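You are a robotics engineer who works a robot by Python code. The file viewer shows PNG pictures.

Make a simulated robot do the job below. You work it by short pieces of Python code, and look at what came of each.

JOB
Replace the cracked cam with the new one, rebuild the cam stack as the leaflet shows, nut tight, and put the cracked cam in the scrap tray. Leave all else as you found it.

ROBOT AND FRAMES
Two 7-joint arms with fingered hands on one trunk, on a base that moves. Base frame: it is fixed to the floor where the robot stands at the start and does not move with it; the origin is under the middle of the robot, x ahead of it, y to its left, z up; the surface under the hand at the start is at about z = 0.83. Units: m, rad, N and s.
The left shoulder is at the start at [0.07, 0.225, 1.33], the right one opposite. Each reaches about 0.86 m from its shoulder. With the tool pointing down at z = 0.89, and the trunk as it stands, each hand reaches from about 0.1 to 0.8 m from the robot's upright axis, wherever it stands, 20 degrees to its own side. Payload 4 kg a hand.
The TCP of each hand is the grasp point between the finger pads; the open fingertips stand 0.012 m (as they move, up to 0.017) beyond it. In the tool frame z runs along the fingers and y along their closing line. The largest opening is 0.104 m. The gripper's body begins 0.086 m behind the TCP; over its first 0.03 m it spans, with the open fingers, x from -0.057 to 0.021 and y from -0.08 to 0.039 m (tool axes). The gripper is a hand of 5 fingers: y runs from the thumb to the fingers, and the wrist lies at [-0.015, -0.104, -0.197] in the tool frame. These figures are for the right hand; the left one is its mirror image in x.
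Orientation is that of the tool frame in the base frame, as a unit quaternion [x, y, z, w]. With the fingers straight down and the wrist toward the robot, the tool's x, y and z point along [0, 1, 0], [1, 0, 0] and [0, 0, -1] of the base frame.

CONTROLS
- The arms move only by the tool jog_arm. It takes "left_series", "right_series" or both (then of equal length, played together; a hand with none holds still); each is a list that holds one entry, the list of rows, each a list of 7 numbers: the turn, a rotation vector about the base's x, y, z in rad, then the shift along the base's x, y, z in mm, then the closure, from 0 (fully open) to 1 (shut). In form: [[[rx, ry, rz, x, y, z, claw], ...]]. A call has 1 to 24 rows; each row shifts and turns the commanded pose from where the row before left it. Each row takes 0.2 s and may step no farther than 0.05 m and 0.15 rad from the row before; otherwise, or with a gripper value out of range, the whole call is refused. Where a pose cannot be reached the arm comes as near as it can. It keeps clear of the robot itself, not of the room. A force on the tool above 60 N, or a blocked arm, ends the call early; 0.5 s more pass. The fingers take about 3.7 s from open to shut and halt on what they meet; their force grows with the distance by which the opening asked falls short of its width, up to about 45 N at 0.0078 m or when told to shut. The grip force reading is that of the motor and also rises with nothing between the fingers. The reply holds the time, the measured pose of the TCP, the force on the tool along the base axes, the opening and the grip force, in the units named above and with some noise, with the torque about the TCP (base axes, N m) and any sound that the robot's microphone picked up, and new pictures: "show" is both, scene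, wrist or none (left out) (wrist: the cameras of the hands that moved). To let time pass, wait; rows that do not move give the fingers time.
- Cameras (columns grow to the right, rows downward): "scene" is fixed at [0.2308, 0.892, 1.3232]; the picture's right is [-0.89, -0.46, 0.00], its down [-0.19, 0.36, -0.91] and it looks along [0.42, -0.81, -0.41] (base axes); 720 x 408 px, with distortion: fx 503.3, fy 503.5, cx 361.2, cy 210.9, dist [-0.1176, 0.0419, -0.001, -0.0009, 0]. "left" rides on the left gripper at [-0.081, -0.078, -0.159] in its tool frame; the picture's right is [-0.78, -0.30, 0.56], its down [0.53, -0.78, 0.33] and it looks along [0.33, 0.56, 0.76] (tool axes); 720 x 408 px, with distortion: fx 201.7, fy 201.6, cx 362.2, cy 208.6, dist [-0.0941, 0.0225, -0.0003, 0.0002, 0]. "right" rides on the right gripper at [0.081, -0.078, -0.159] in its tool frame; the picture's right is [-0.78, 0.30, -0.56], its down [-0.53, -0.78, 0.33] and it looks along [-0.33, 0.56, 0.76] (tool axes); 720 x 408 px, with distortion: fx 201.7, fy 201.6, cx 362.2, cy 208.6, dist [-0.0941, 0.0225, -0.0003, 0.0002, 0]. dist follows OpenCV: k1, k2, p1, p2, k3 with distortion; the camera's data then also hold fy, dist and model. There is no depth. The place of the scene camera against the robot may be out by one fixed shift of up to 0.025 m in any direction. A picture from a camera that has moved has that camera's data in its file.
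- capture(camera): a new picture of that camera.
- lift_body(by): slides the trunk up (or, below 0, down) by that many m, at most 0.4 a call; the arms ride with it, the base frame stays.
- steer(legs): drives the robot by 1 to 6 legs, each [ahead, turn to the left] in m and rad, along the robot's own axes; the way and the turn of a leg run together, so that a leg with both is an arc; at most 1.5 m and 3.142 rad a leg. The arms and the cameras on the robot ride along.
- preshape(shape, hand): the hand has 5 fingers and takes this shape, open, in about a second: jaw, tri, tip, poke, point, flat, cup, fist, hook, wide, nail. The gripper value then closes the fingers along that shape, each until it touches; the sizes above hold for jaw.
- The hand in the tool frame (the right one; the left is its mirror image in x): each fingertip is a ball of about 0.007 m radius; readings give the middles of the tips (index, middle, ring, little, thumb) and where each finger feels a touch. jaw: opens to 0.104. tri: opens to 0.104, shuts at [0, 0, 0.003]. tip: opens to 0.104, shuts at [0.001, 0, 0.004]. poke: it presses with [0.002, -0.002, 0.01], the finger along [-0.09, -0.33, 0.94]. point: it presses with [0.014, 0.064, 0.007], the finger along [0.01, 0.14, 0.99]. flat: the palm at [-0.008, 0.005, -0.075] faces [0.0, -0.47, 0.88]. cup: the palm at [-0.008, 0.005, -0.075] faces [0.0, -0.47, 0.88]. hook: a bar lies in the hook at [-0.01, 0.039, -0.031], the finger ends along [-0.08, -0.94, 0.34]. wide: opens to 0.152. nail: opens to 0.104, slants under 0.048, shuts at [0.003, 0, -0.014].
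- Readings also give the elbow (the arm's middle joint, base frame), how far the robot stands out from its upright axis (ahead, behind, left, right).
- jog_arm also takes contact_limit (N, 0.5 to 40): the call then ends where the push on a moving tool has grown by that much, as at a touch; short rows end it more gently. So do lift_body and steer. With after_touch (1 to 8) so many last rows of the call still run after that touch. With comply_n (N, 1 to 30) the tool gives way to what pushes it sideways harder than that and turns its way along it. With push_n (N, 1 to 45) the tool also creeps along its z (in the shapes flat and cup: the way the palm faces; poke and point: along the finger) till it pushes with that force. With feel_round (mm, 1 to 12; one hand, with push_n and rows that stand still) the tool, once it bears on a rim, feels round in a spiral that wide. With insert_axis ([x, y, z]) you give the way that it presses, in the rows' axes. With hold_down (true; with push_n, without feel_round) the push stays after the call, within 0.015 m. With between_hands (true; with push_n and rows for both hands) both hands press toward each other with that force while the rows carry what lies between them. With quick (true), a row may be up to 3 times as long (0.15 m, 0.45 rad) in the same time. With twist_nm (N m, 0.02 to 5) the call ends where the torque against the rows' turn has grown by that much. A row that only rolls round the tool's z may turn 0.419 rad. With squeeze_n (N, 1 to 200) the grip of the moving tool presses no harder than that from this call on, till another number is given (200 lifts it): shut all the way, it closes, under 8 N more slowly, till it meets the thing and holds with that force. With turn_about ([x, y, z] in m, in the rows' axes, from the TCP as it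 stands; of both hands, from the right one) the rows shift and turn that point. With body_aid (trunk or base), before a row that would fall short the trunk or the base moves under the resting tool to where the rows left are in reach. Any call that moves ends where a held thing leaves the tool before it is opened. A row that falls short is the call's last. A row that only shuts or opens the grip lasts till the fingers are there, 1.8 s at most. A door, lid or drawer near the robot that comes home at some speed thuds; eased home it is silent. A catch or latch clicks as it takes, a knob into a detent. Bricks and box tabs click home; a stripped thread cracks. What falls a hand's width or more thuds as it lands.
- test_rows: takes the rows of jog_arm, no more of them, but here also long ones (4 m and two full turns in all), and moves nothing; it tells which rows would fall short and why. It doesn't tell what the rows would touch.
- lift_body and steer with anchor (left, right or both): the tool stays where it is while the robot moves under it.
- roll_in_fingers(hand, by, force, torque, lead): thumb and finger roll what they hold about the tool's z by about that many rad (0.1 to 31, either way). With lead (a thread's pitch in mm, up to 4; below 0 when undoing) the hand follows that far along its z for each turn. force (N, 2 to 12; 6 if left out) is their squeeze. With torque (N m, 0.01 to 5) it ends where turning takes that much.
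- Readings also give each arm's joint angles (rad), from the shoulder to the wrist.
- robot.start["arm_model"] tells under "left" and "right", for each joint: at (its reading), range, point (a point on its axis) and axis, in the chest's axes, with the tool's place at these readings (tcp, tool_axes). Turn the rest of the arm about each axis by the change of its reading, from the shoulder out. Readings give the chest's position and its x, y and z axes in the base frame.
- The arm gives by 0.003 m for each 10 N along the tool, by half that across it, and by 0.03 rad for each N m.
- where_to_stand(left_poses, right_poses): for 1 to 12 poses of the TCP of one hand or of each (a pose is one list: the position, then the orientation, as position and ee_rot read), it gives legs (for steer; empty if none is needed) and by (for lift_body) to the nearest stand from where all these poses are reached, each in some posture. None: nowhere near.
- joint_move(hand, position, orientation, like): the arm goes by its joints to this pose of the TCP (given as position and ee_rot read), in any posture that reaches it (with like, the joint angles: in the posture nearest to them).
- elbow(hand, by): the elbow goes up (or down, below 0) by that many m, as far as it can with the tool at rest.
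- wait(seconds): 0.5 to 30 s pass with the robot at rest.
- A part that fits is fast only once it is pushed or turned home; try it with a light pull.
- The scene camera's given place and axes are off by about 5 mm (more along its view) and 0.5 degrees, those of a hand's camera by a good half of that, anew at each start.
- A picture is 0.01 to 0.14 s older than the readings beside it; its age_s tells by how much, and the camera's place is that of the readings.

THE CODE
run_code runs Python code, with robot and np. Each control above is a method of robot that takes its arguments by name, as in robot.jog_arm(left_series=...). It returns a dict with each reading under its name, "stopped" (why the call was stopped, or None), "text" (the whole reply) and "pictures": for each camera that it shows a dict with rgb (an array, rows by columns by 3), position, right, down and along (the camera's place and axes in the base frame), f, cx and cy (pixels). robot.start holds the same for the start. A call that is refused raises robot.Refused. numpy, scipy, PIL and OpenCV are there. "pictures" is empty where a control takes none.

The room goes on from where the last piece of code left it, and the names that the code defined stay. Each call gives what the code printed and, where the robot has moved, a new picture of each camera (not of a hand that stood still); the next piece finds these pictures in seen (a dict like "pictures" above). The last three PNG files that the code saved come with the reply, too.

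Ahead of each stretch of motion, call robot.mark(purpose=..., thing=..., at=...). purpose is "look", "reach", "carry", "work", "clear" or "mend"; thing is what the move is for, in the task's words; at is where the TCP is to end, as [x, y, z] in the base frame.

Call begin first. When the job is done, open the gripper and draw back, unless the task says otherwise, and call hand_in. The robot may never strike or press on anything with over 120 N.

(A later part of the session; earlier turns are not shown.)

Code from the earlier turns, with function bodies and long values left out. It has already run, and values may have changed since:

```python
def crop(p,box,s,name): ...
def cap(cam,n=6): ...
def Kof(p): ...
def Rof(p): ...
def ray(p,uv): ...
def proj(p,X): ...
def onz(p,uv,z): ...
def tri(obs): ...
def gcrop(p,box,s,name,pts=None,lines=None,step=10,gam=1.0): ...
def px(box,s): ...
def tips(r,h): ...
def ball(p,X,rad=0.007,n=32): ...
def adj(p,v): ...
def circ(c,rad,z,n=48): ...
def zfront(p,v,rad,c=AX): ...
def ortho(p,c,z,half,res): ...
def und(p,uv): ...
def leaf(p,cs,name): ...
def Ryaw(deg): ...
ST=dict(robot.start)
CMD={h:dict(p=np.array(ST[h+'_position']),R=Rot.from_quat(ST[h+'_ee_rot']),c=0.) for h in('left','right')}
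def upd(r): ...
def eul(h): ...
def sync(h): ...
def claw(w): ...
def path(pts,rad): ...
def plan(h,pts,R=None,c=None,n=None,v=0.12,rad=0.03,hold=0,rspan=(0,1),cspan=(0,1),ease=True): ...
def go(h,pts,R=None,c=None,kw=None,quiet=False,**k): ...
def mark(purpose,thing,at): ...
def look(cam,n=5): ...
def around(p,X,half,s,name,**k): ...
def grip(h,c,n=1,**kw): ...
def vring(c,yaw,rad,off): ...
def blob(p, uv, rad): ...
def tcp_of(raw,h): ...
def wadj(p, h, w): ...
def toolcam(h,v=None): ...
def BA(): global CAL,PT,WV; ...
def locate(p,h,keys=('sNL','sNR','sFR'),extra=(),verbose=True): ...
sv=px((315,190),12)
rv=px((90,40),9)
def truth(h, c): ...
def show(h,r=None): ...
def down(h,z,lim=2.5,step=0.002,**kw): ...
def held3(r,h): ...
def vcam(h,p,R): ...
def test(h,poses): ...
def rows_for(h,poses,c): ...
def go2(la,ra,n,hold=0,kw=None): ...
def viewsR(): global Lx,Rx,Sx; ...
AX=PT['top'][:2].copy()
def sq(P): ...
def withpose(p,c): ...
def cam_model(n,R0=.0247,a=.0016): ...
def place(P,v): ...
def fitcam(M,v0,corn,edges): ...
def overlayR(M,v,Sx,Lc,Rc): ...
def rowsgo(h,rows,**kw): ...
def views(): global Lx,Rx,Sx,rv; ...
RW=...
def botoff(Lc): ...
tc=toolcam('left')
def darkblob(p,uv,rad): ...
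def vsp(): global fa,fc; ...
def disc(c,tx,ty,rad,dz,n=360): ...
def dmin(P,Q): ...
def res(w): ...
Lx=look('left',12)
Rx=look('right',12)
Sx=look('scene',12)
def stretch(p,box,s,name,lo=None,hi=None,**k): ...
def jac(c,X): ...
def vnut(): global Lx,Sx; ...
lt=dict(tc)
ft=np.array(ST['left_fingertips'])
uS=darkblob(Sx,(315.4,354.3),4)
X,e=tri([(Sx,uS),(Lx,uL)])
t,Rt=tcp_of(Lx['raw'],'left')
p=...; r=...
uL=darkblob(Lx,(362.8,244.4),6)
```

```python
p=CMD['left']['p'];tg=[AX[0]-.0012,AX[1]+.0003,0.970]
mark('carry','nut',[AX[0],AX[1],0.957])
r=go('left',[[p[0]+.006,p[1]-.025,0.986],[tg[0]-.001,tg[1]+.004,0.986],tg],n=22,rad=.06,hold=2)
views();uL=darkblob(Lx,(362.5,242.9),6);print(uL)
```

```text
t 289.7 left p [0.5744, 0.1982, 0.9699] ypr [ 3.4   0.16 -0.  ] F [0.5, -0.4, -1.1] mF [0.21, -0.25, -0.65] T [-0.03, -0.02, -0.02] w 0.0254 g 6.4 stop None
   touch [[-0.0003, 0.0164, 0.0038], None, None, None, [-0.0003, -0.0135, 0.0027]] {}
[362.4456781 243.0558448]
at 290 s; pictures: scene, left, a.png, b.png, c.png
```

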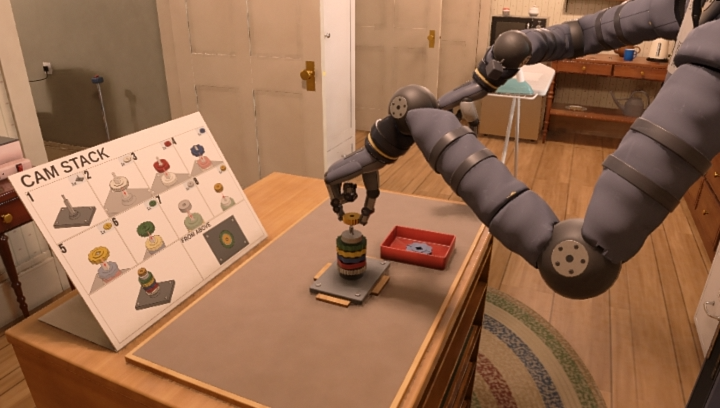

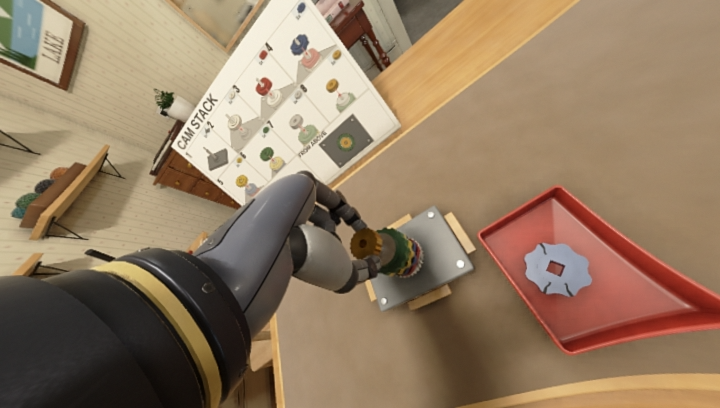

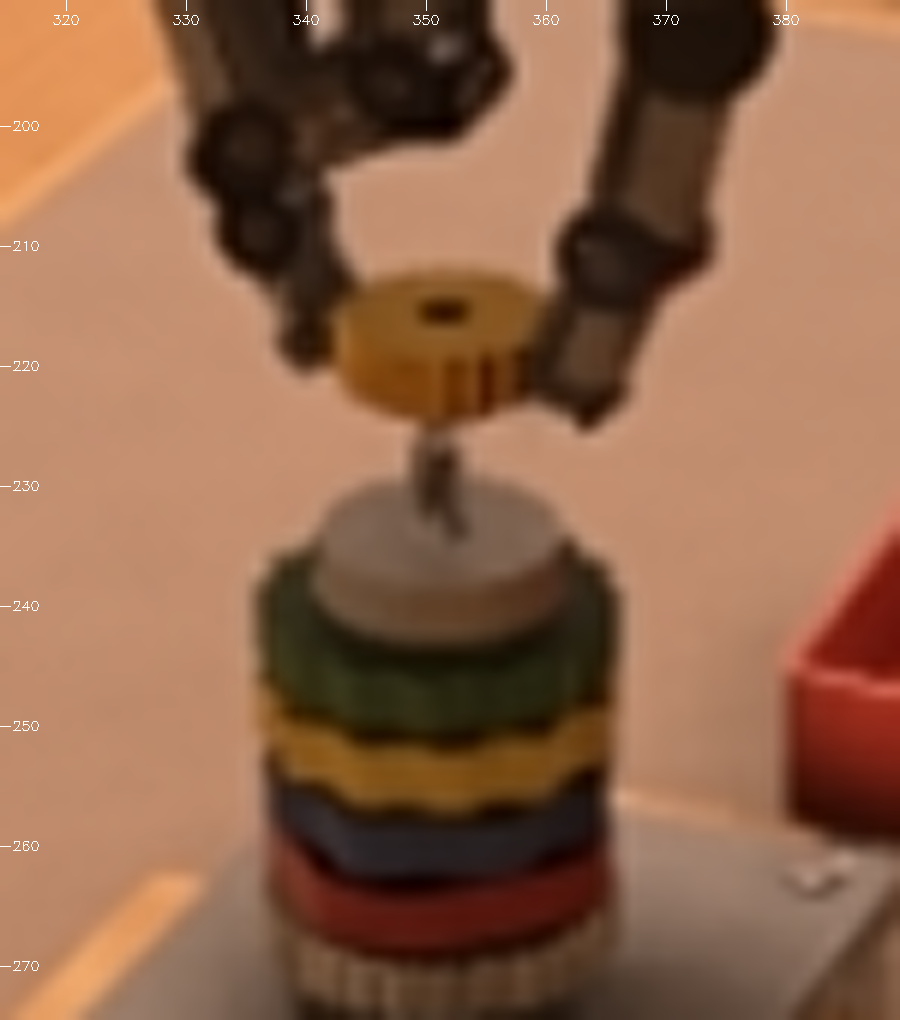

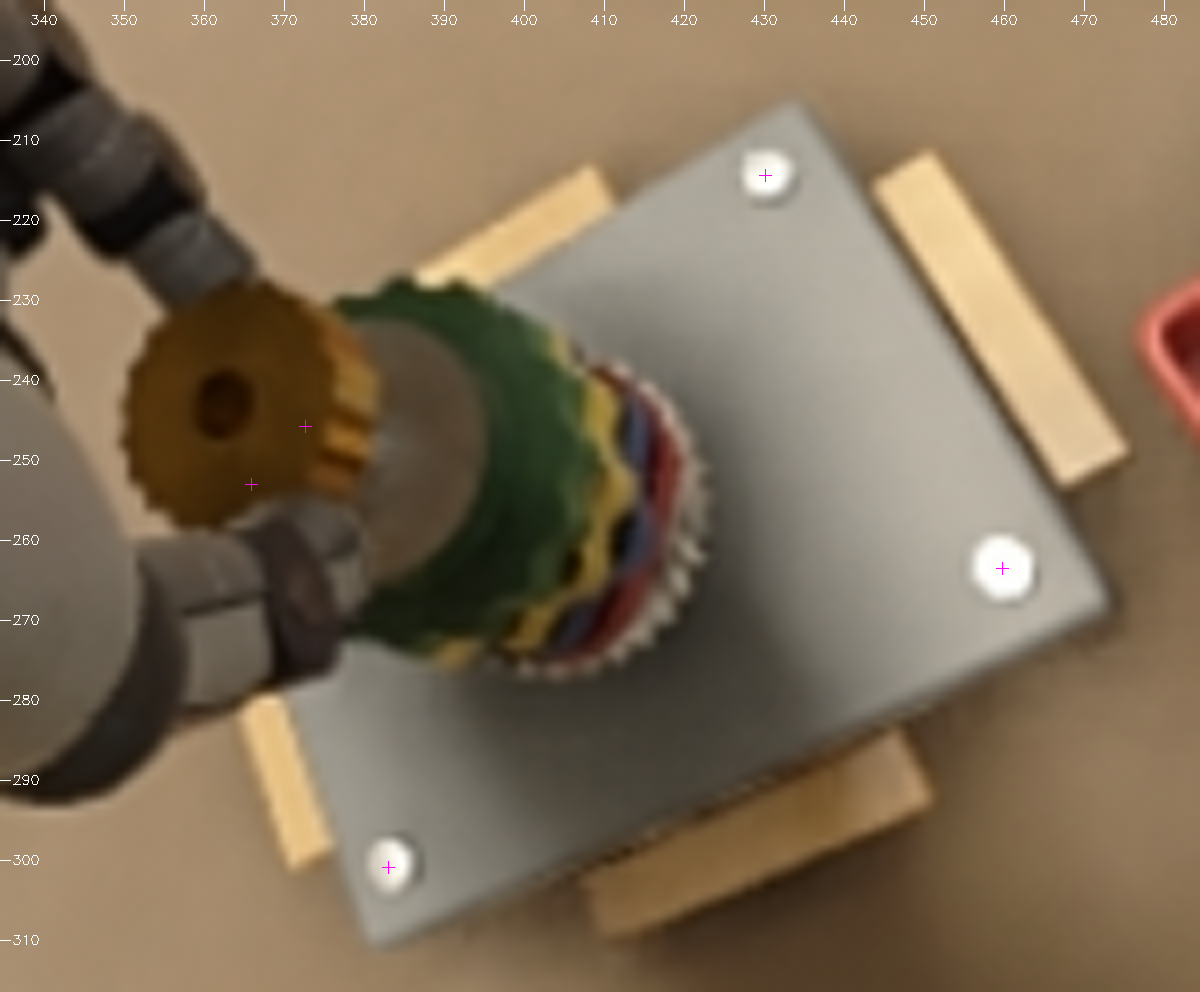

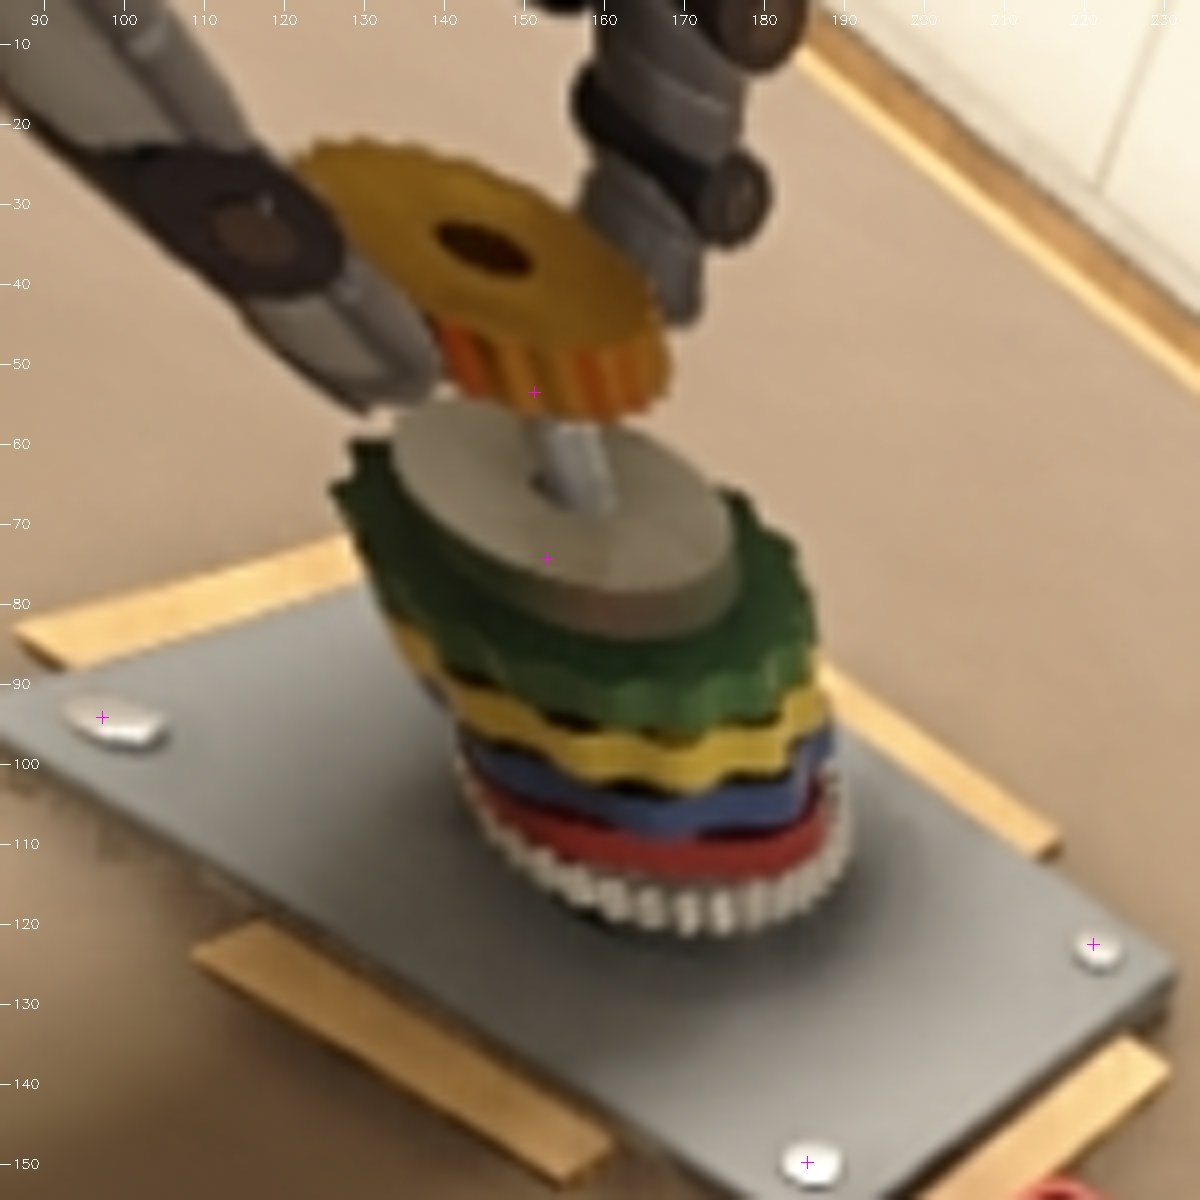

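```python
Lc=locate(Lx,'left');Rc=withpose(Rx,RW)
uS=darkblob(Sx,sv(443,311),3.2);uR=darkblob(Rx,rv(484,249),7);print(uS,uR)
ST_top,e=tri([(Sx,(350.65,226.4)),(Rc,(152.05,53.6))]);print('stud',np.round((ST_top[:2]-AX)*1e3,2),ST_top[2],e)
for obs in ([(Sx,uS),(Rc,uR)],[(Lc,uL),(Rc,uR)],[(Lc,uL),(Sx,uS)],[(Lc,uL),(Sx,uS),(Rc,uR)]):
    X,e=tri(obs);print(np.round((X[:2]-AX)*1e3,2),round(X[2],4),e, np.round(Lc['Rt'].T@(X-Lc['tcp'])*1e3,1))
X,e=tri([(Sx,uS),(Rc,uR)])
L=[circ(X,.016,X[2]),circ(X,.016,X[2]-.010),circ(X,.004,X[2])]
gcrop(Sx,(325,200,380,250),18,'a.png',lines=L,gam=.7)
around(Rc,[*AX,.96],40,12,'c.png',lines=L,gam=.7)
X2=onz(Lc,uL,X[2]);gcrop(Lc,(335,215,395,275),16,'b.png',lines=[circ(X2,.016,X2[2]),circ(X2,.016,X2[2]-.010)],gam=.7);
```

```text
seen TCP [0.5746 0.1974 0.9695] off axis mm [-2.8 -0.5] ypr [ 3.38  0.04 -0.08] w [-0.1  0.3 -0.4  0.3 -0.1  0.5] cost 0.7
[351.54576659 215.48311213] [145.21299707  35.75878644]
stud [-0.08  0.8 ] 0.951680653131187 [array([-0.04, -0.04]), array([-0.05,  0.07])]
[-1.41 -0.36] 0.9722 [array([-0.01, -0.01]), array([-0.02,  0.03])] [ 0.1  1.4 -2.8]
[-2.2  -1.22] 0.9731 [array([ 0.01, -0.19]), array([-0.24, -0.01])] [-0.8  0.6 -3.6]
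[-1.61 -0.47] 0.972 [array([-0.16, -0.2 ]), array([0.12, 0.08])] [-0.   1.2 -2.6]
[-1.56 -0.45] 0.9721 [array([-0.26, -0.26]), array([0.09, 0.02]), array([-0.05,  0.2 ])] [-0.   1.3 -2.7]
at 290 s; pictures: a.png, c.png, b.png
```

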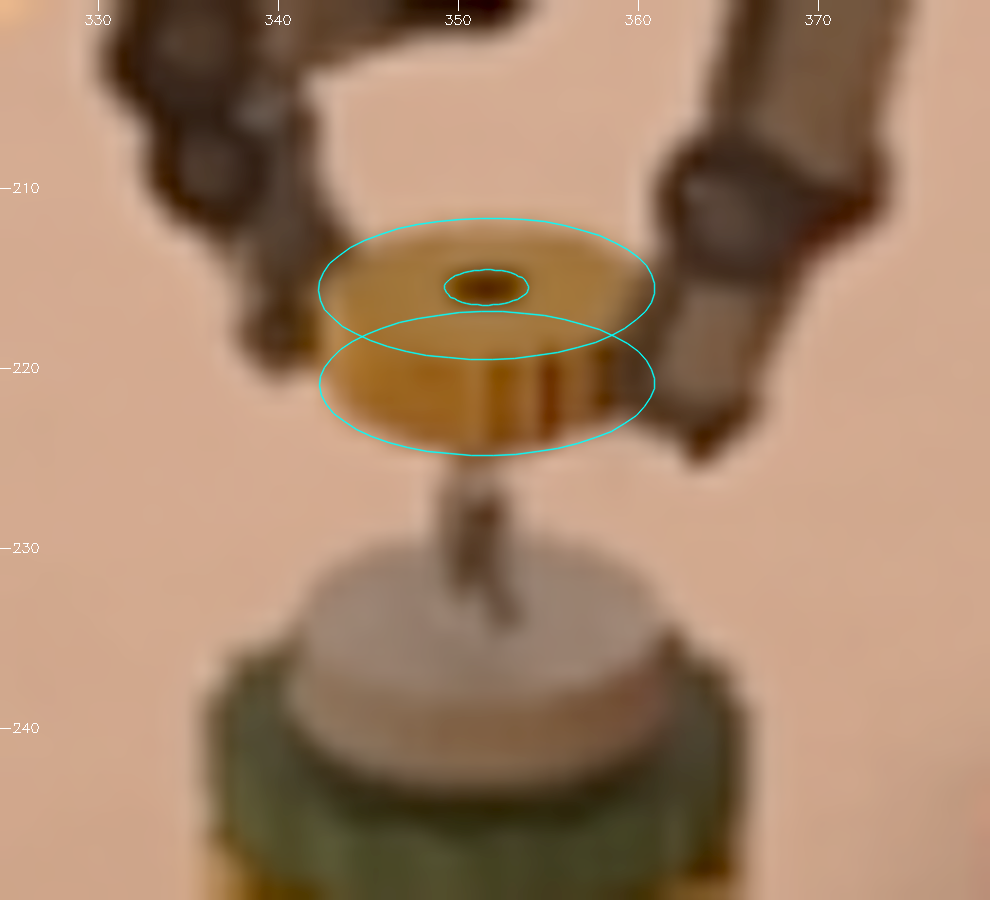

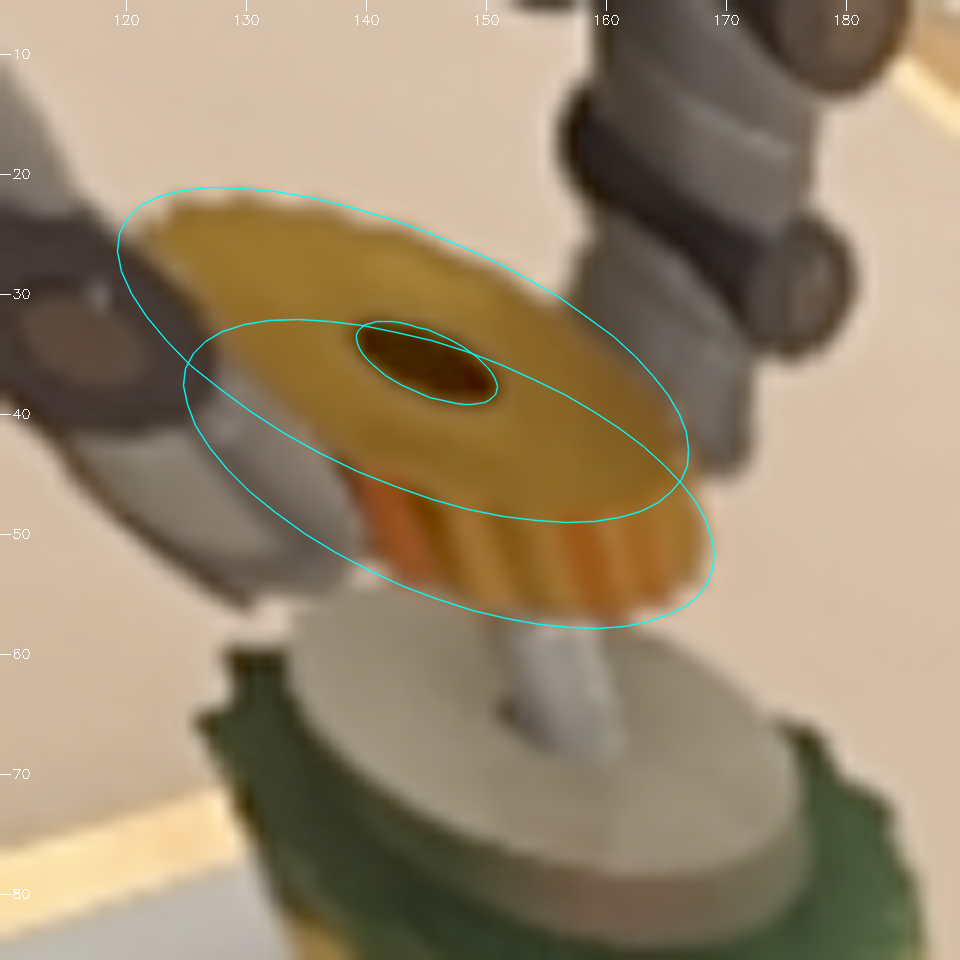

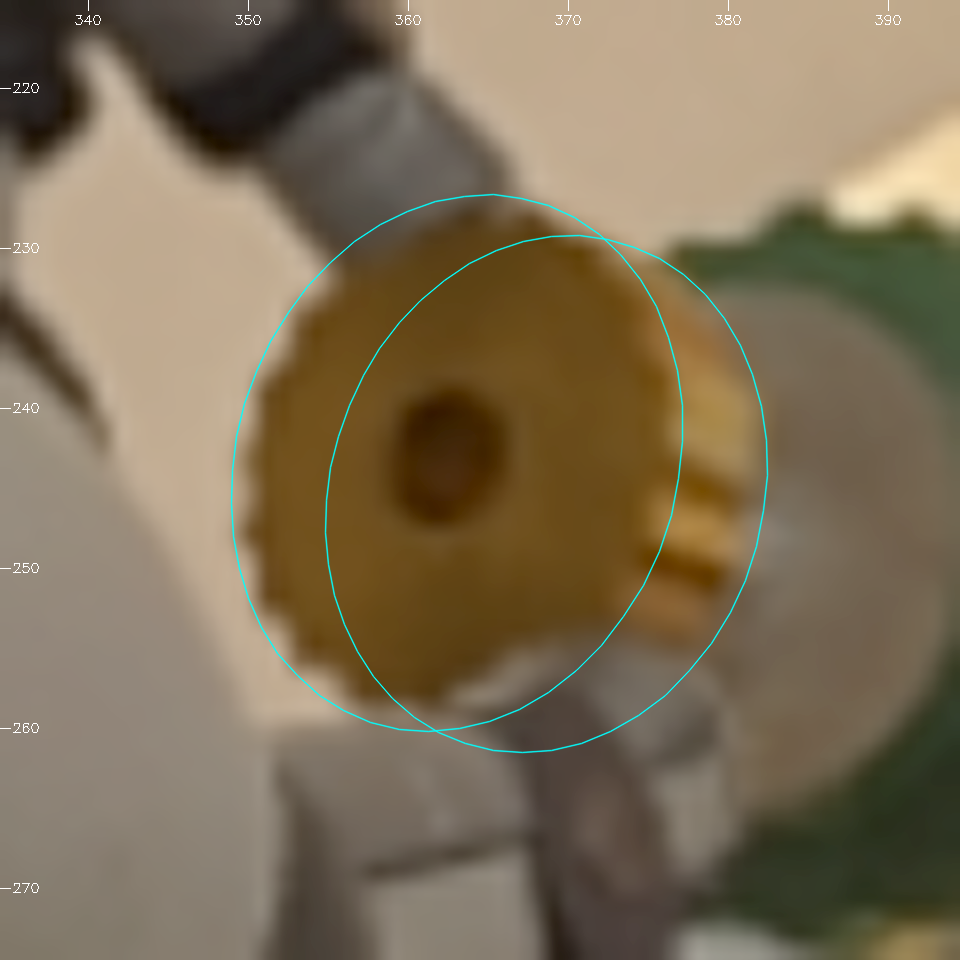

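```python
def nutpos(zg=None):
    global Rc
    Rc=withpose(Rx,RW);t,Rt=tcp_of(Lx['raw'],'left');G=t+Rt@np.array([0,.0013,-.0027]) if zg is None else np.array([*ST_top[:2],zg])
    uS=darkblob(Sx,proj(Sx,G)[0],3.2);uR=darkblob(Rx,proj(Rc,G)[0],7)
    X,e=tri([(Sx,uS),(Rc,uR)]);print('nut - stud mm',np.round((X-ST_top)*1e3,2),e,uS,uR);return X
r=rowsgo('left',[[.5,.4,-1],[.5,.45,-1.5],[.35,.3,-1.5],[0,0,0]],contact_limit=2)
views();X=nutpos()
```

```text
t 290.8 left p [0.5767, 0.1997, 0.9664] ypr [ 3.4   0.16 -0.  ] F [0.4, 0.2, -0.6] mF None T [0.0, -0.01, -0.01] w 0.0254 g 6.7 stop None
   touch [[-0.0006, 0.0158, 0.0039], None, None, None, [-0.0006, -0.0122, 0.0033]] {}
nut - stud mm [ 1.44  0.05 16.93] [array([-0.04, -0.04]), array([-0.04,  0.08])] [349.82414819 217.37571823] [148.06669574  37.91596487]
at 291 s; pictures: scene, left, a.png, b.png, c.png
```

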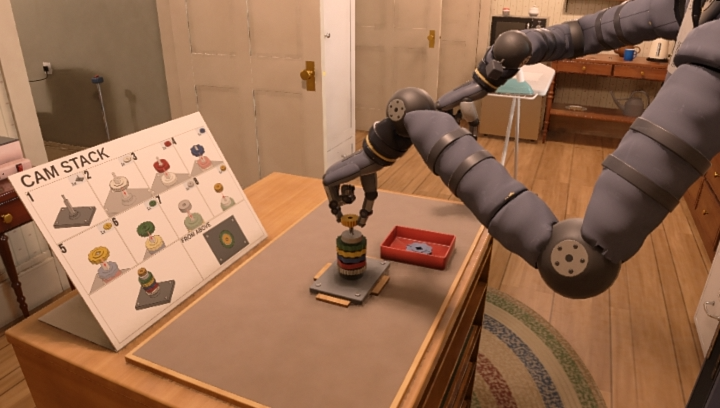

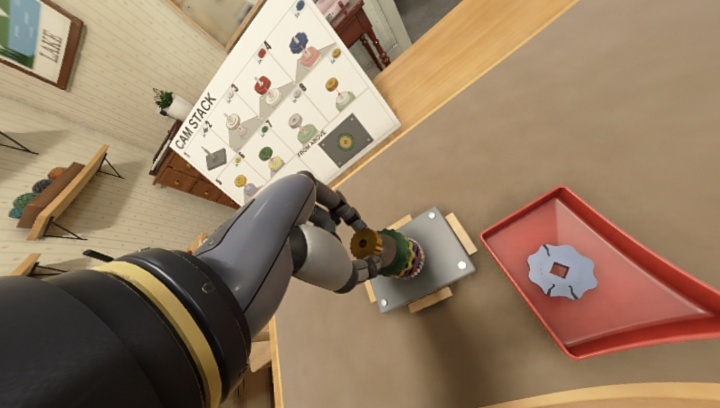

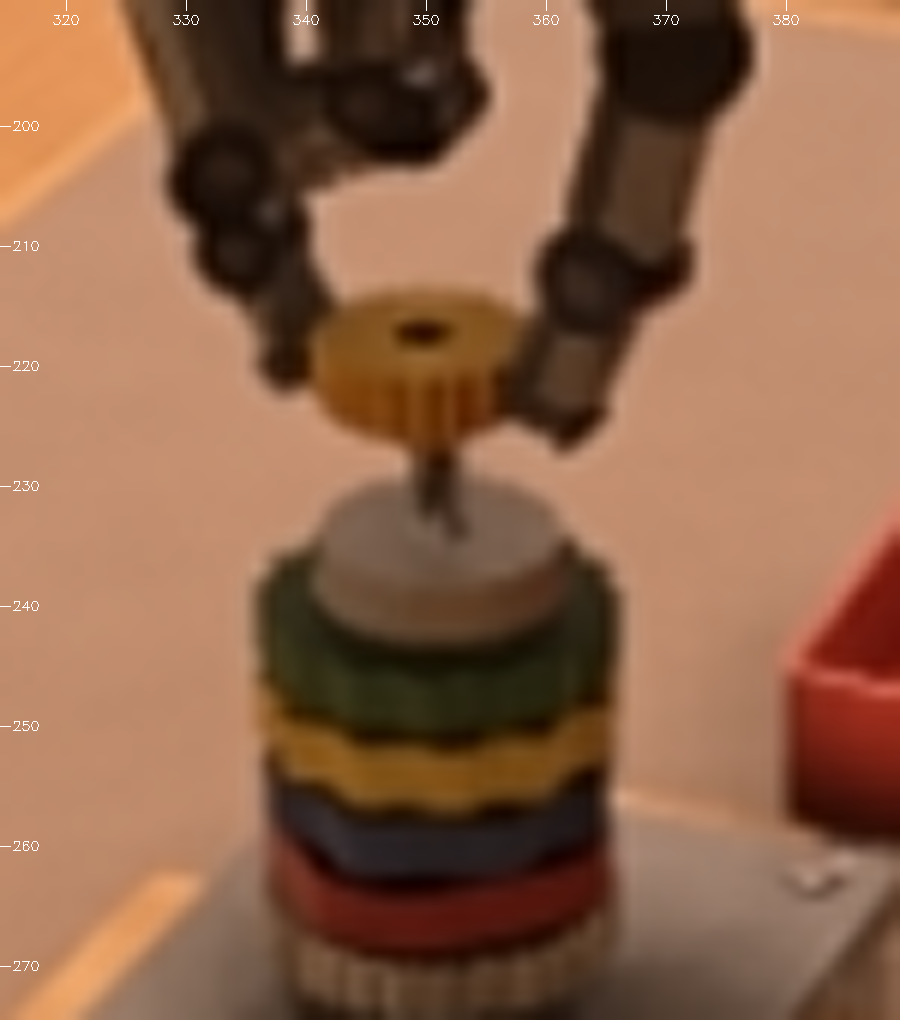

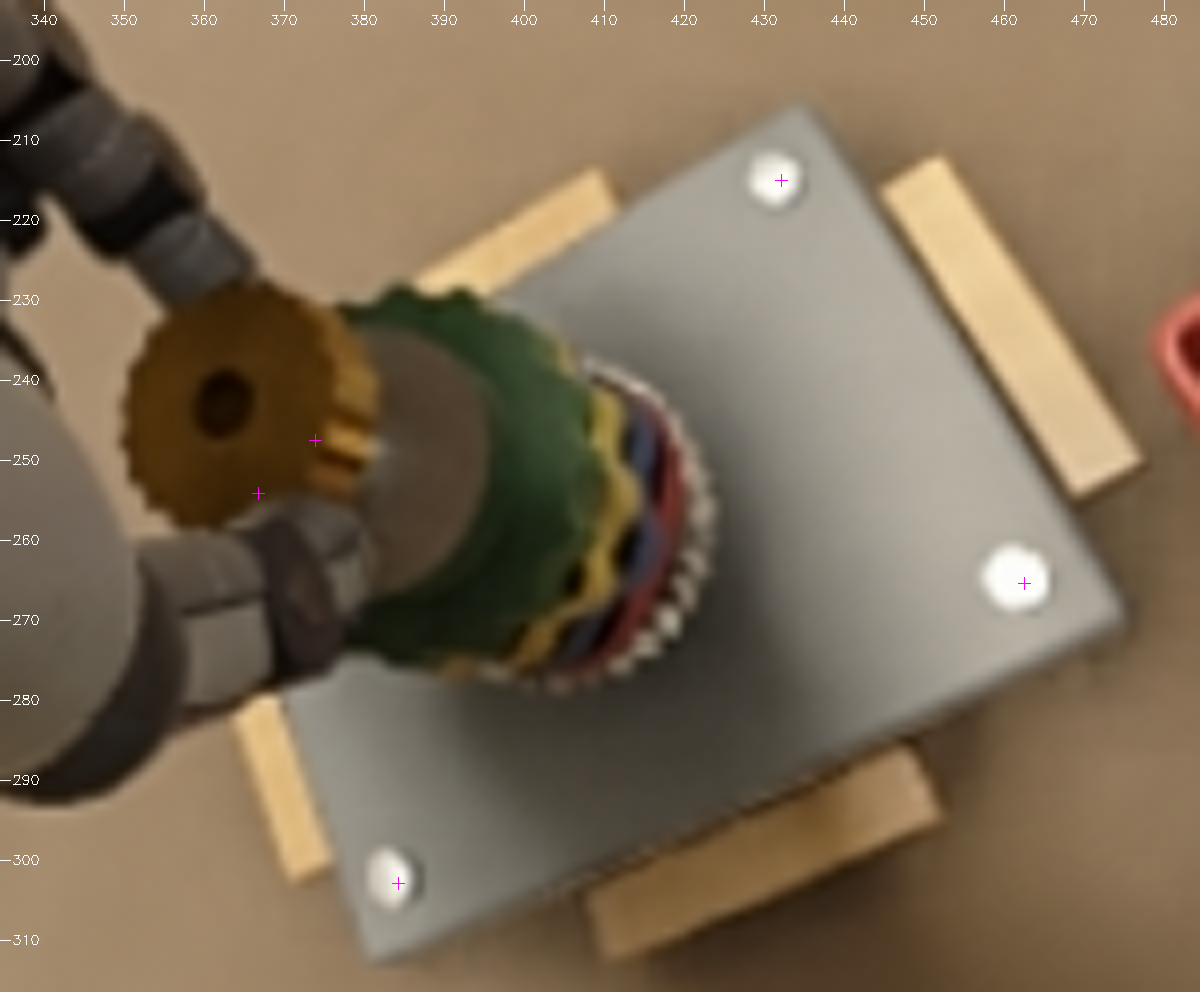

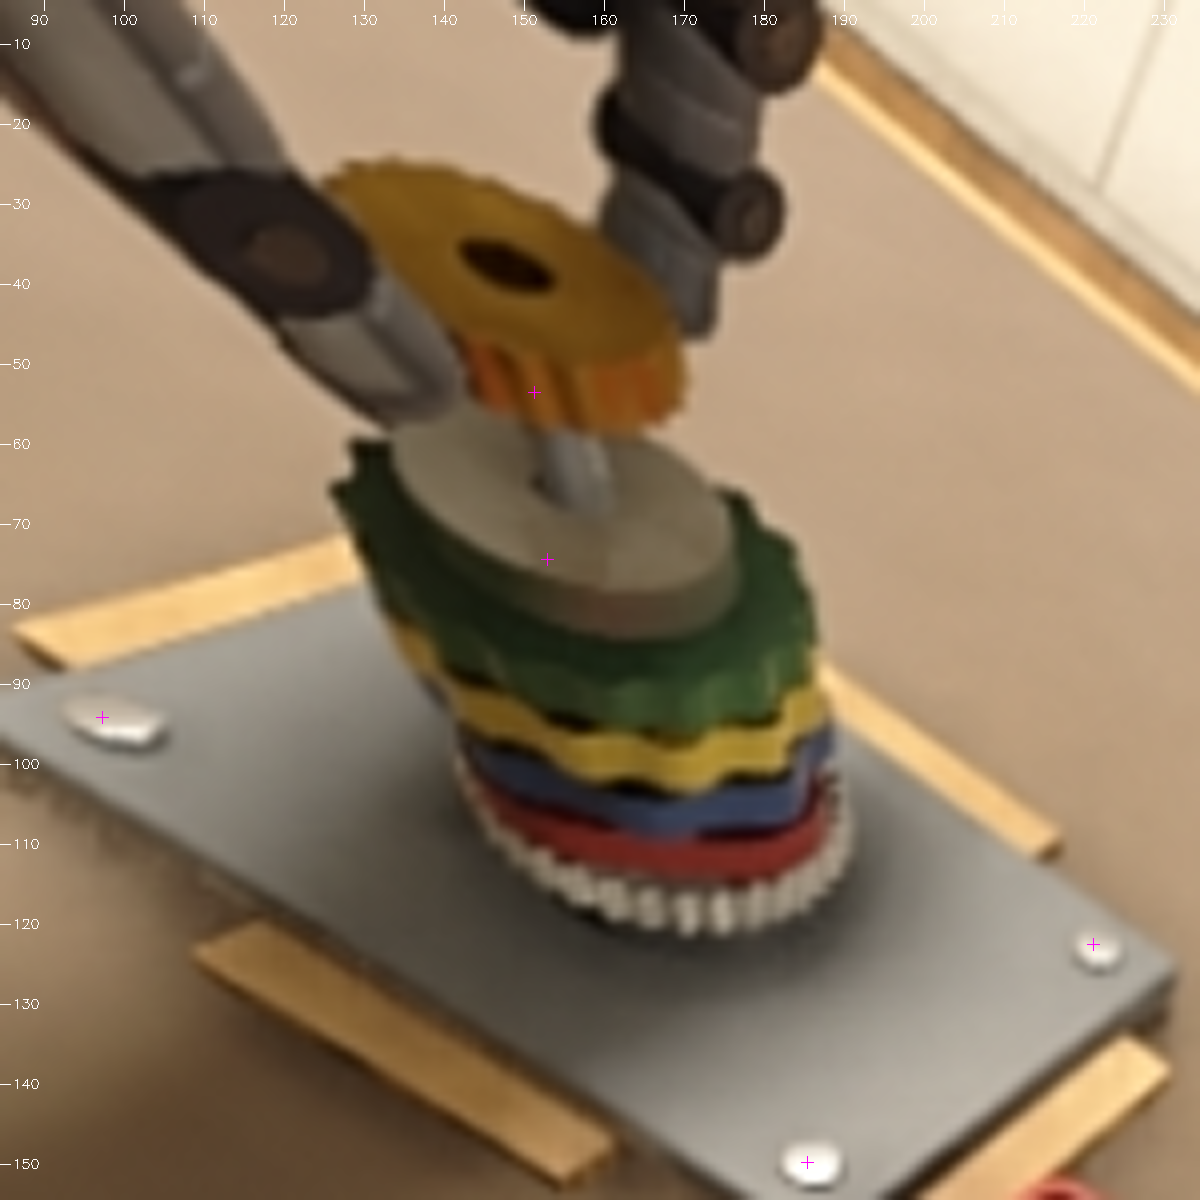

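```python
r=rowsgo('left',[[-.6,0,-.5],[-.6,0,-.8]]+[[0,0,-1.0]]*12,contact_limit=2)
views();X=nutpos()
```

```text
t 294.0 left p [0.5761, 0.1987, 0.9534] ypr [ 3.4   0.16 -0.  ] F [-0.3, -0.8, -1.4] mF None T [-0.01, 0.01, -0.03] w 0.0253 g 7.1 stop stopped in row 13 (left hand): the force on the tool changed by as much as was asked; the commanded pose now lies on the row's line, as far along as the tool got
   touch [[-0.0001, 0.0156, 0.0037], None, None, None, [-0.0014, -0.013, 0.0032]] {}
nut - stud mm [-0.15 -1.03  5.15] [array([-0.04, -0.04]), array([-0.05,  0.08])] [350.98697642 223.5032559 ] [151.37678611  49.94993405]
at 294 s; pictures: scene, left, a.png, b.png, c.png
```

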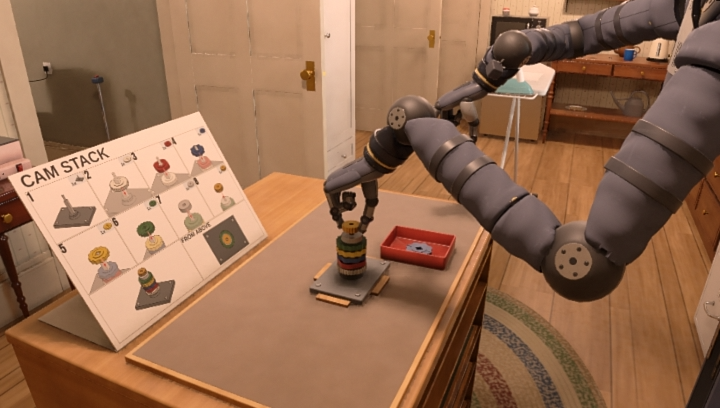

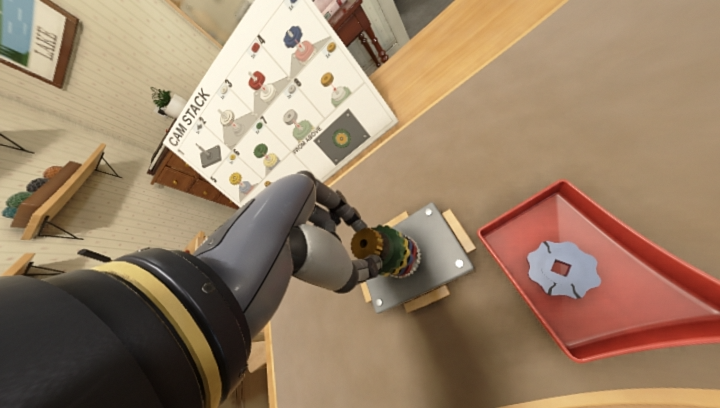

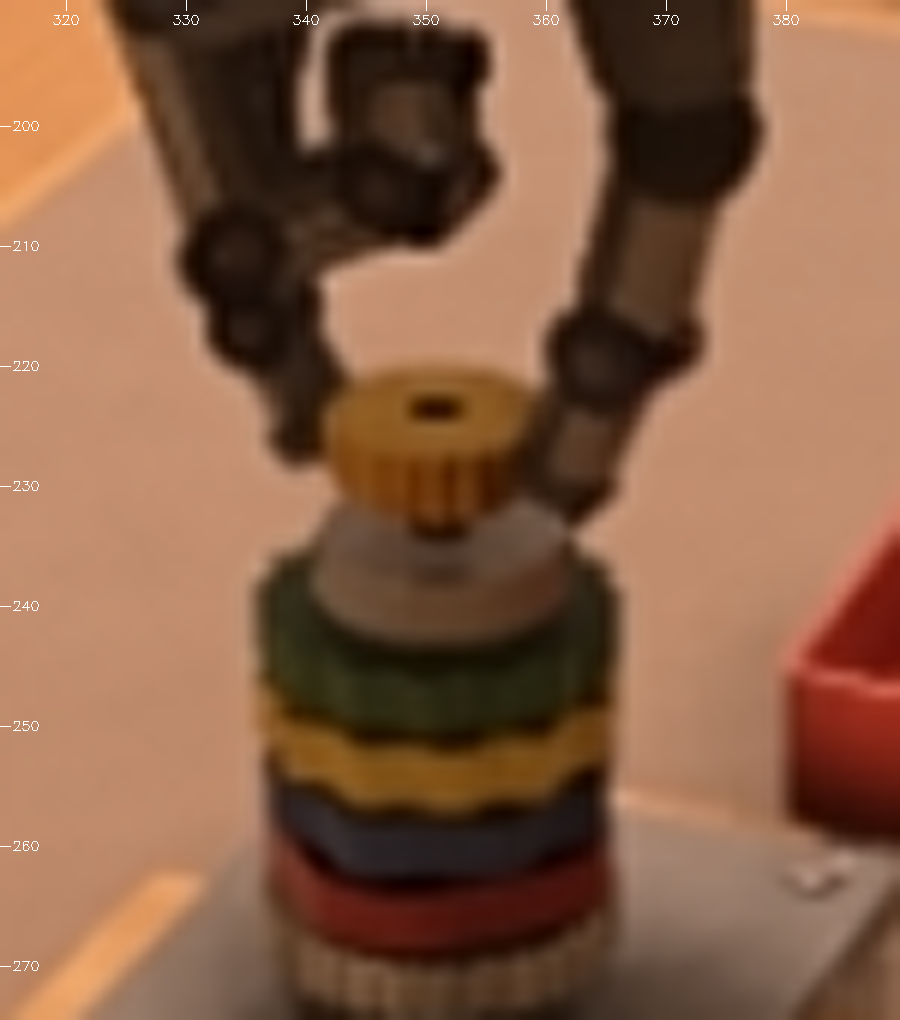

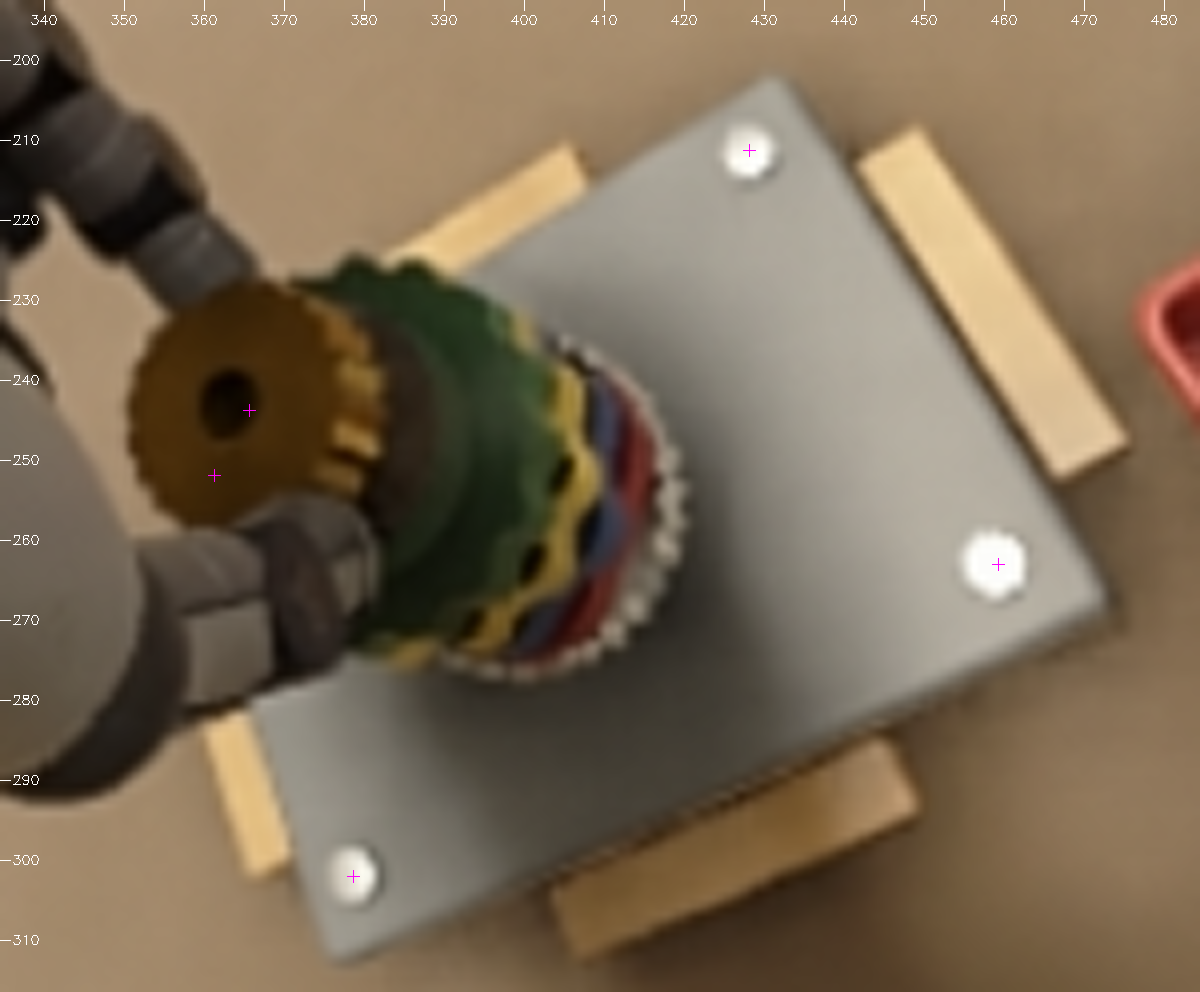

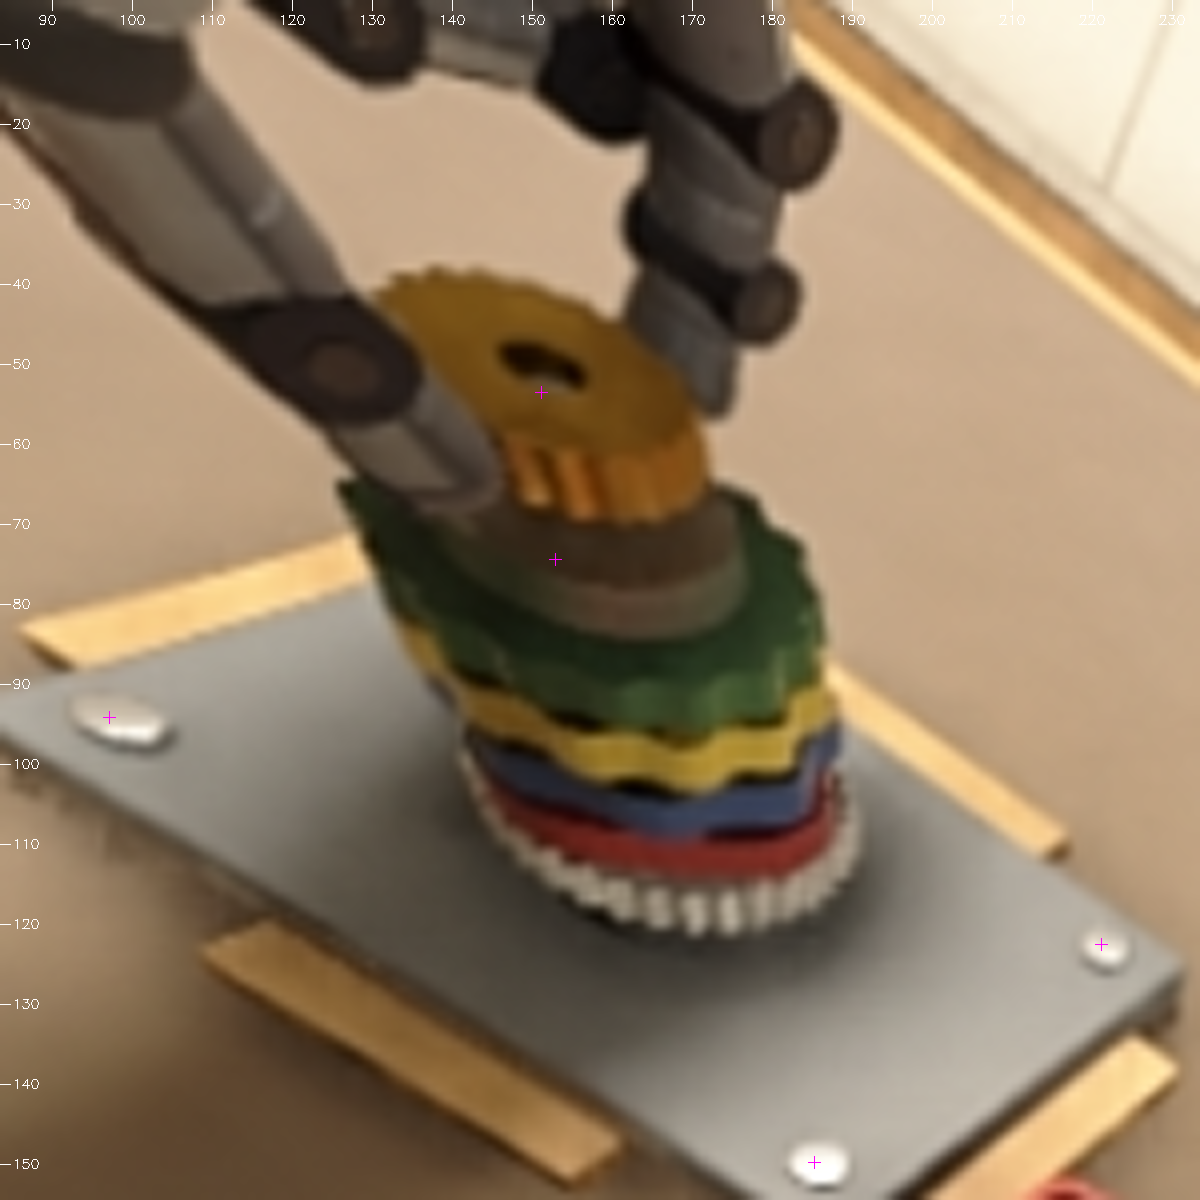

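```python
mark('work','nut',[AX[0],AX[1],0.948])
r=upd(robot.roll_in_fingers(hand='left',by=31,force=7,torque=0.15,lead=1.5));sync('left');show('left',r)
print(r['text'][-700:])
views();X=nutpos(.954)
```

```text
t 353.3 left p [0.5749, 0.2009, 0.9498] ypr [ 3.4   0.16 -0.  ] F [-0.1, 0.0, -0.4] mF None T [0.02, -0.01, 0.01] w 0.0287 g 0.0 stop None
   touch None {'fingers rolled': 21.433, 'strokes': 30}
ot: [0.674, 0.739, 0.001, -0.002]
right_force: [0.4, -0.4, 0.5]
right_ft_torque: [0.0, 0.01, 0.0]
right_width: 0.0651
right_grip_force: 0.0
right_shape: tri
right_fingertips: [[0.0084, 0.0411, 0.0045], [-0.0087, 0.0406, 0.0035], [-0.0251, -0.0067, -0.056], [-0.0364, -0.0077, -0.062], [-0.0003, -0.0411, 0.0027]]
right_joint angles: [1.169, 0.714, -1.461, 2.086, 0.613, -1.393, 1.314]
right_elbow: [0.313, -0.4294, 1.2286]
trunk travel left (down, up): [-0.824, 0.116]
robot x, y, heading: [0.0022, -0.0066, 0.0]
stands out: [0.626, 0.27, 0.394, 0.492]
chest position: [-0.0004, 0.0002, 1.3291]
chest axes: [[1.0, 0.0, -0.0002], [0.0, 1.0, 0.0], [0.0002, 0.0, 1.0]]
fingers rolled: 21.433
strokes: 30
nut - stud mm [-0.52 -1.01  0.14] [array([-0.38, -0.36]), array([-0.41,  0.66])] [351.52888123 226.4731083 ] [152.83284527  53.7192191 ]
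at 353 s; pictures: scene, left, a.png, b.png, c.png
```

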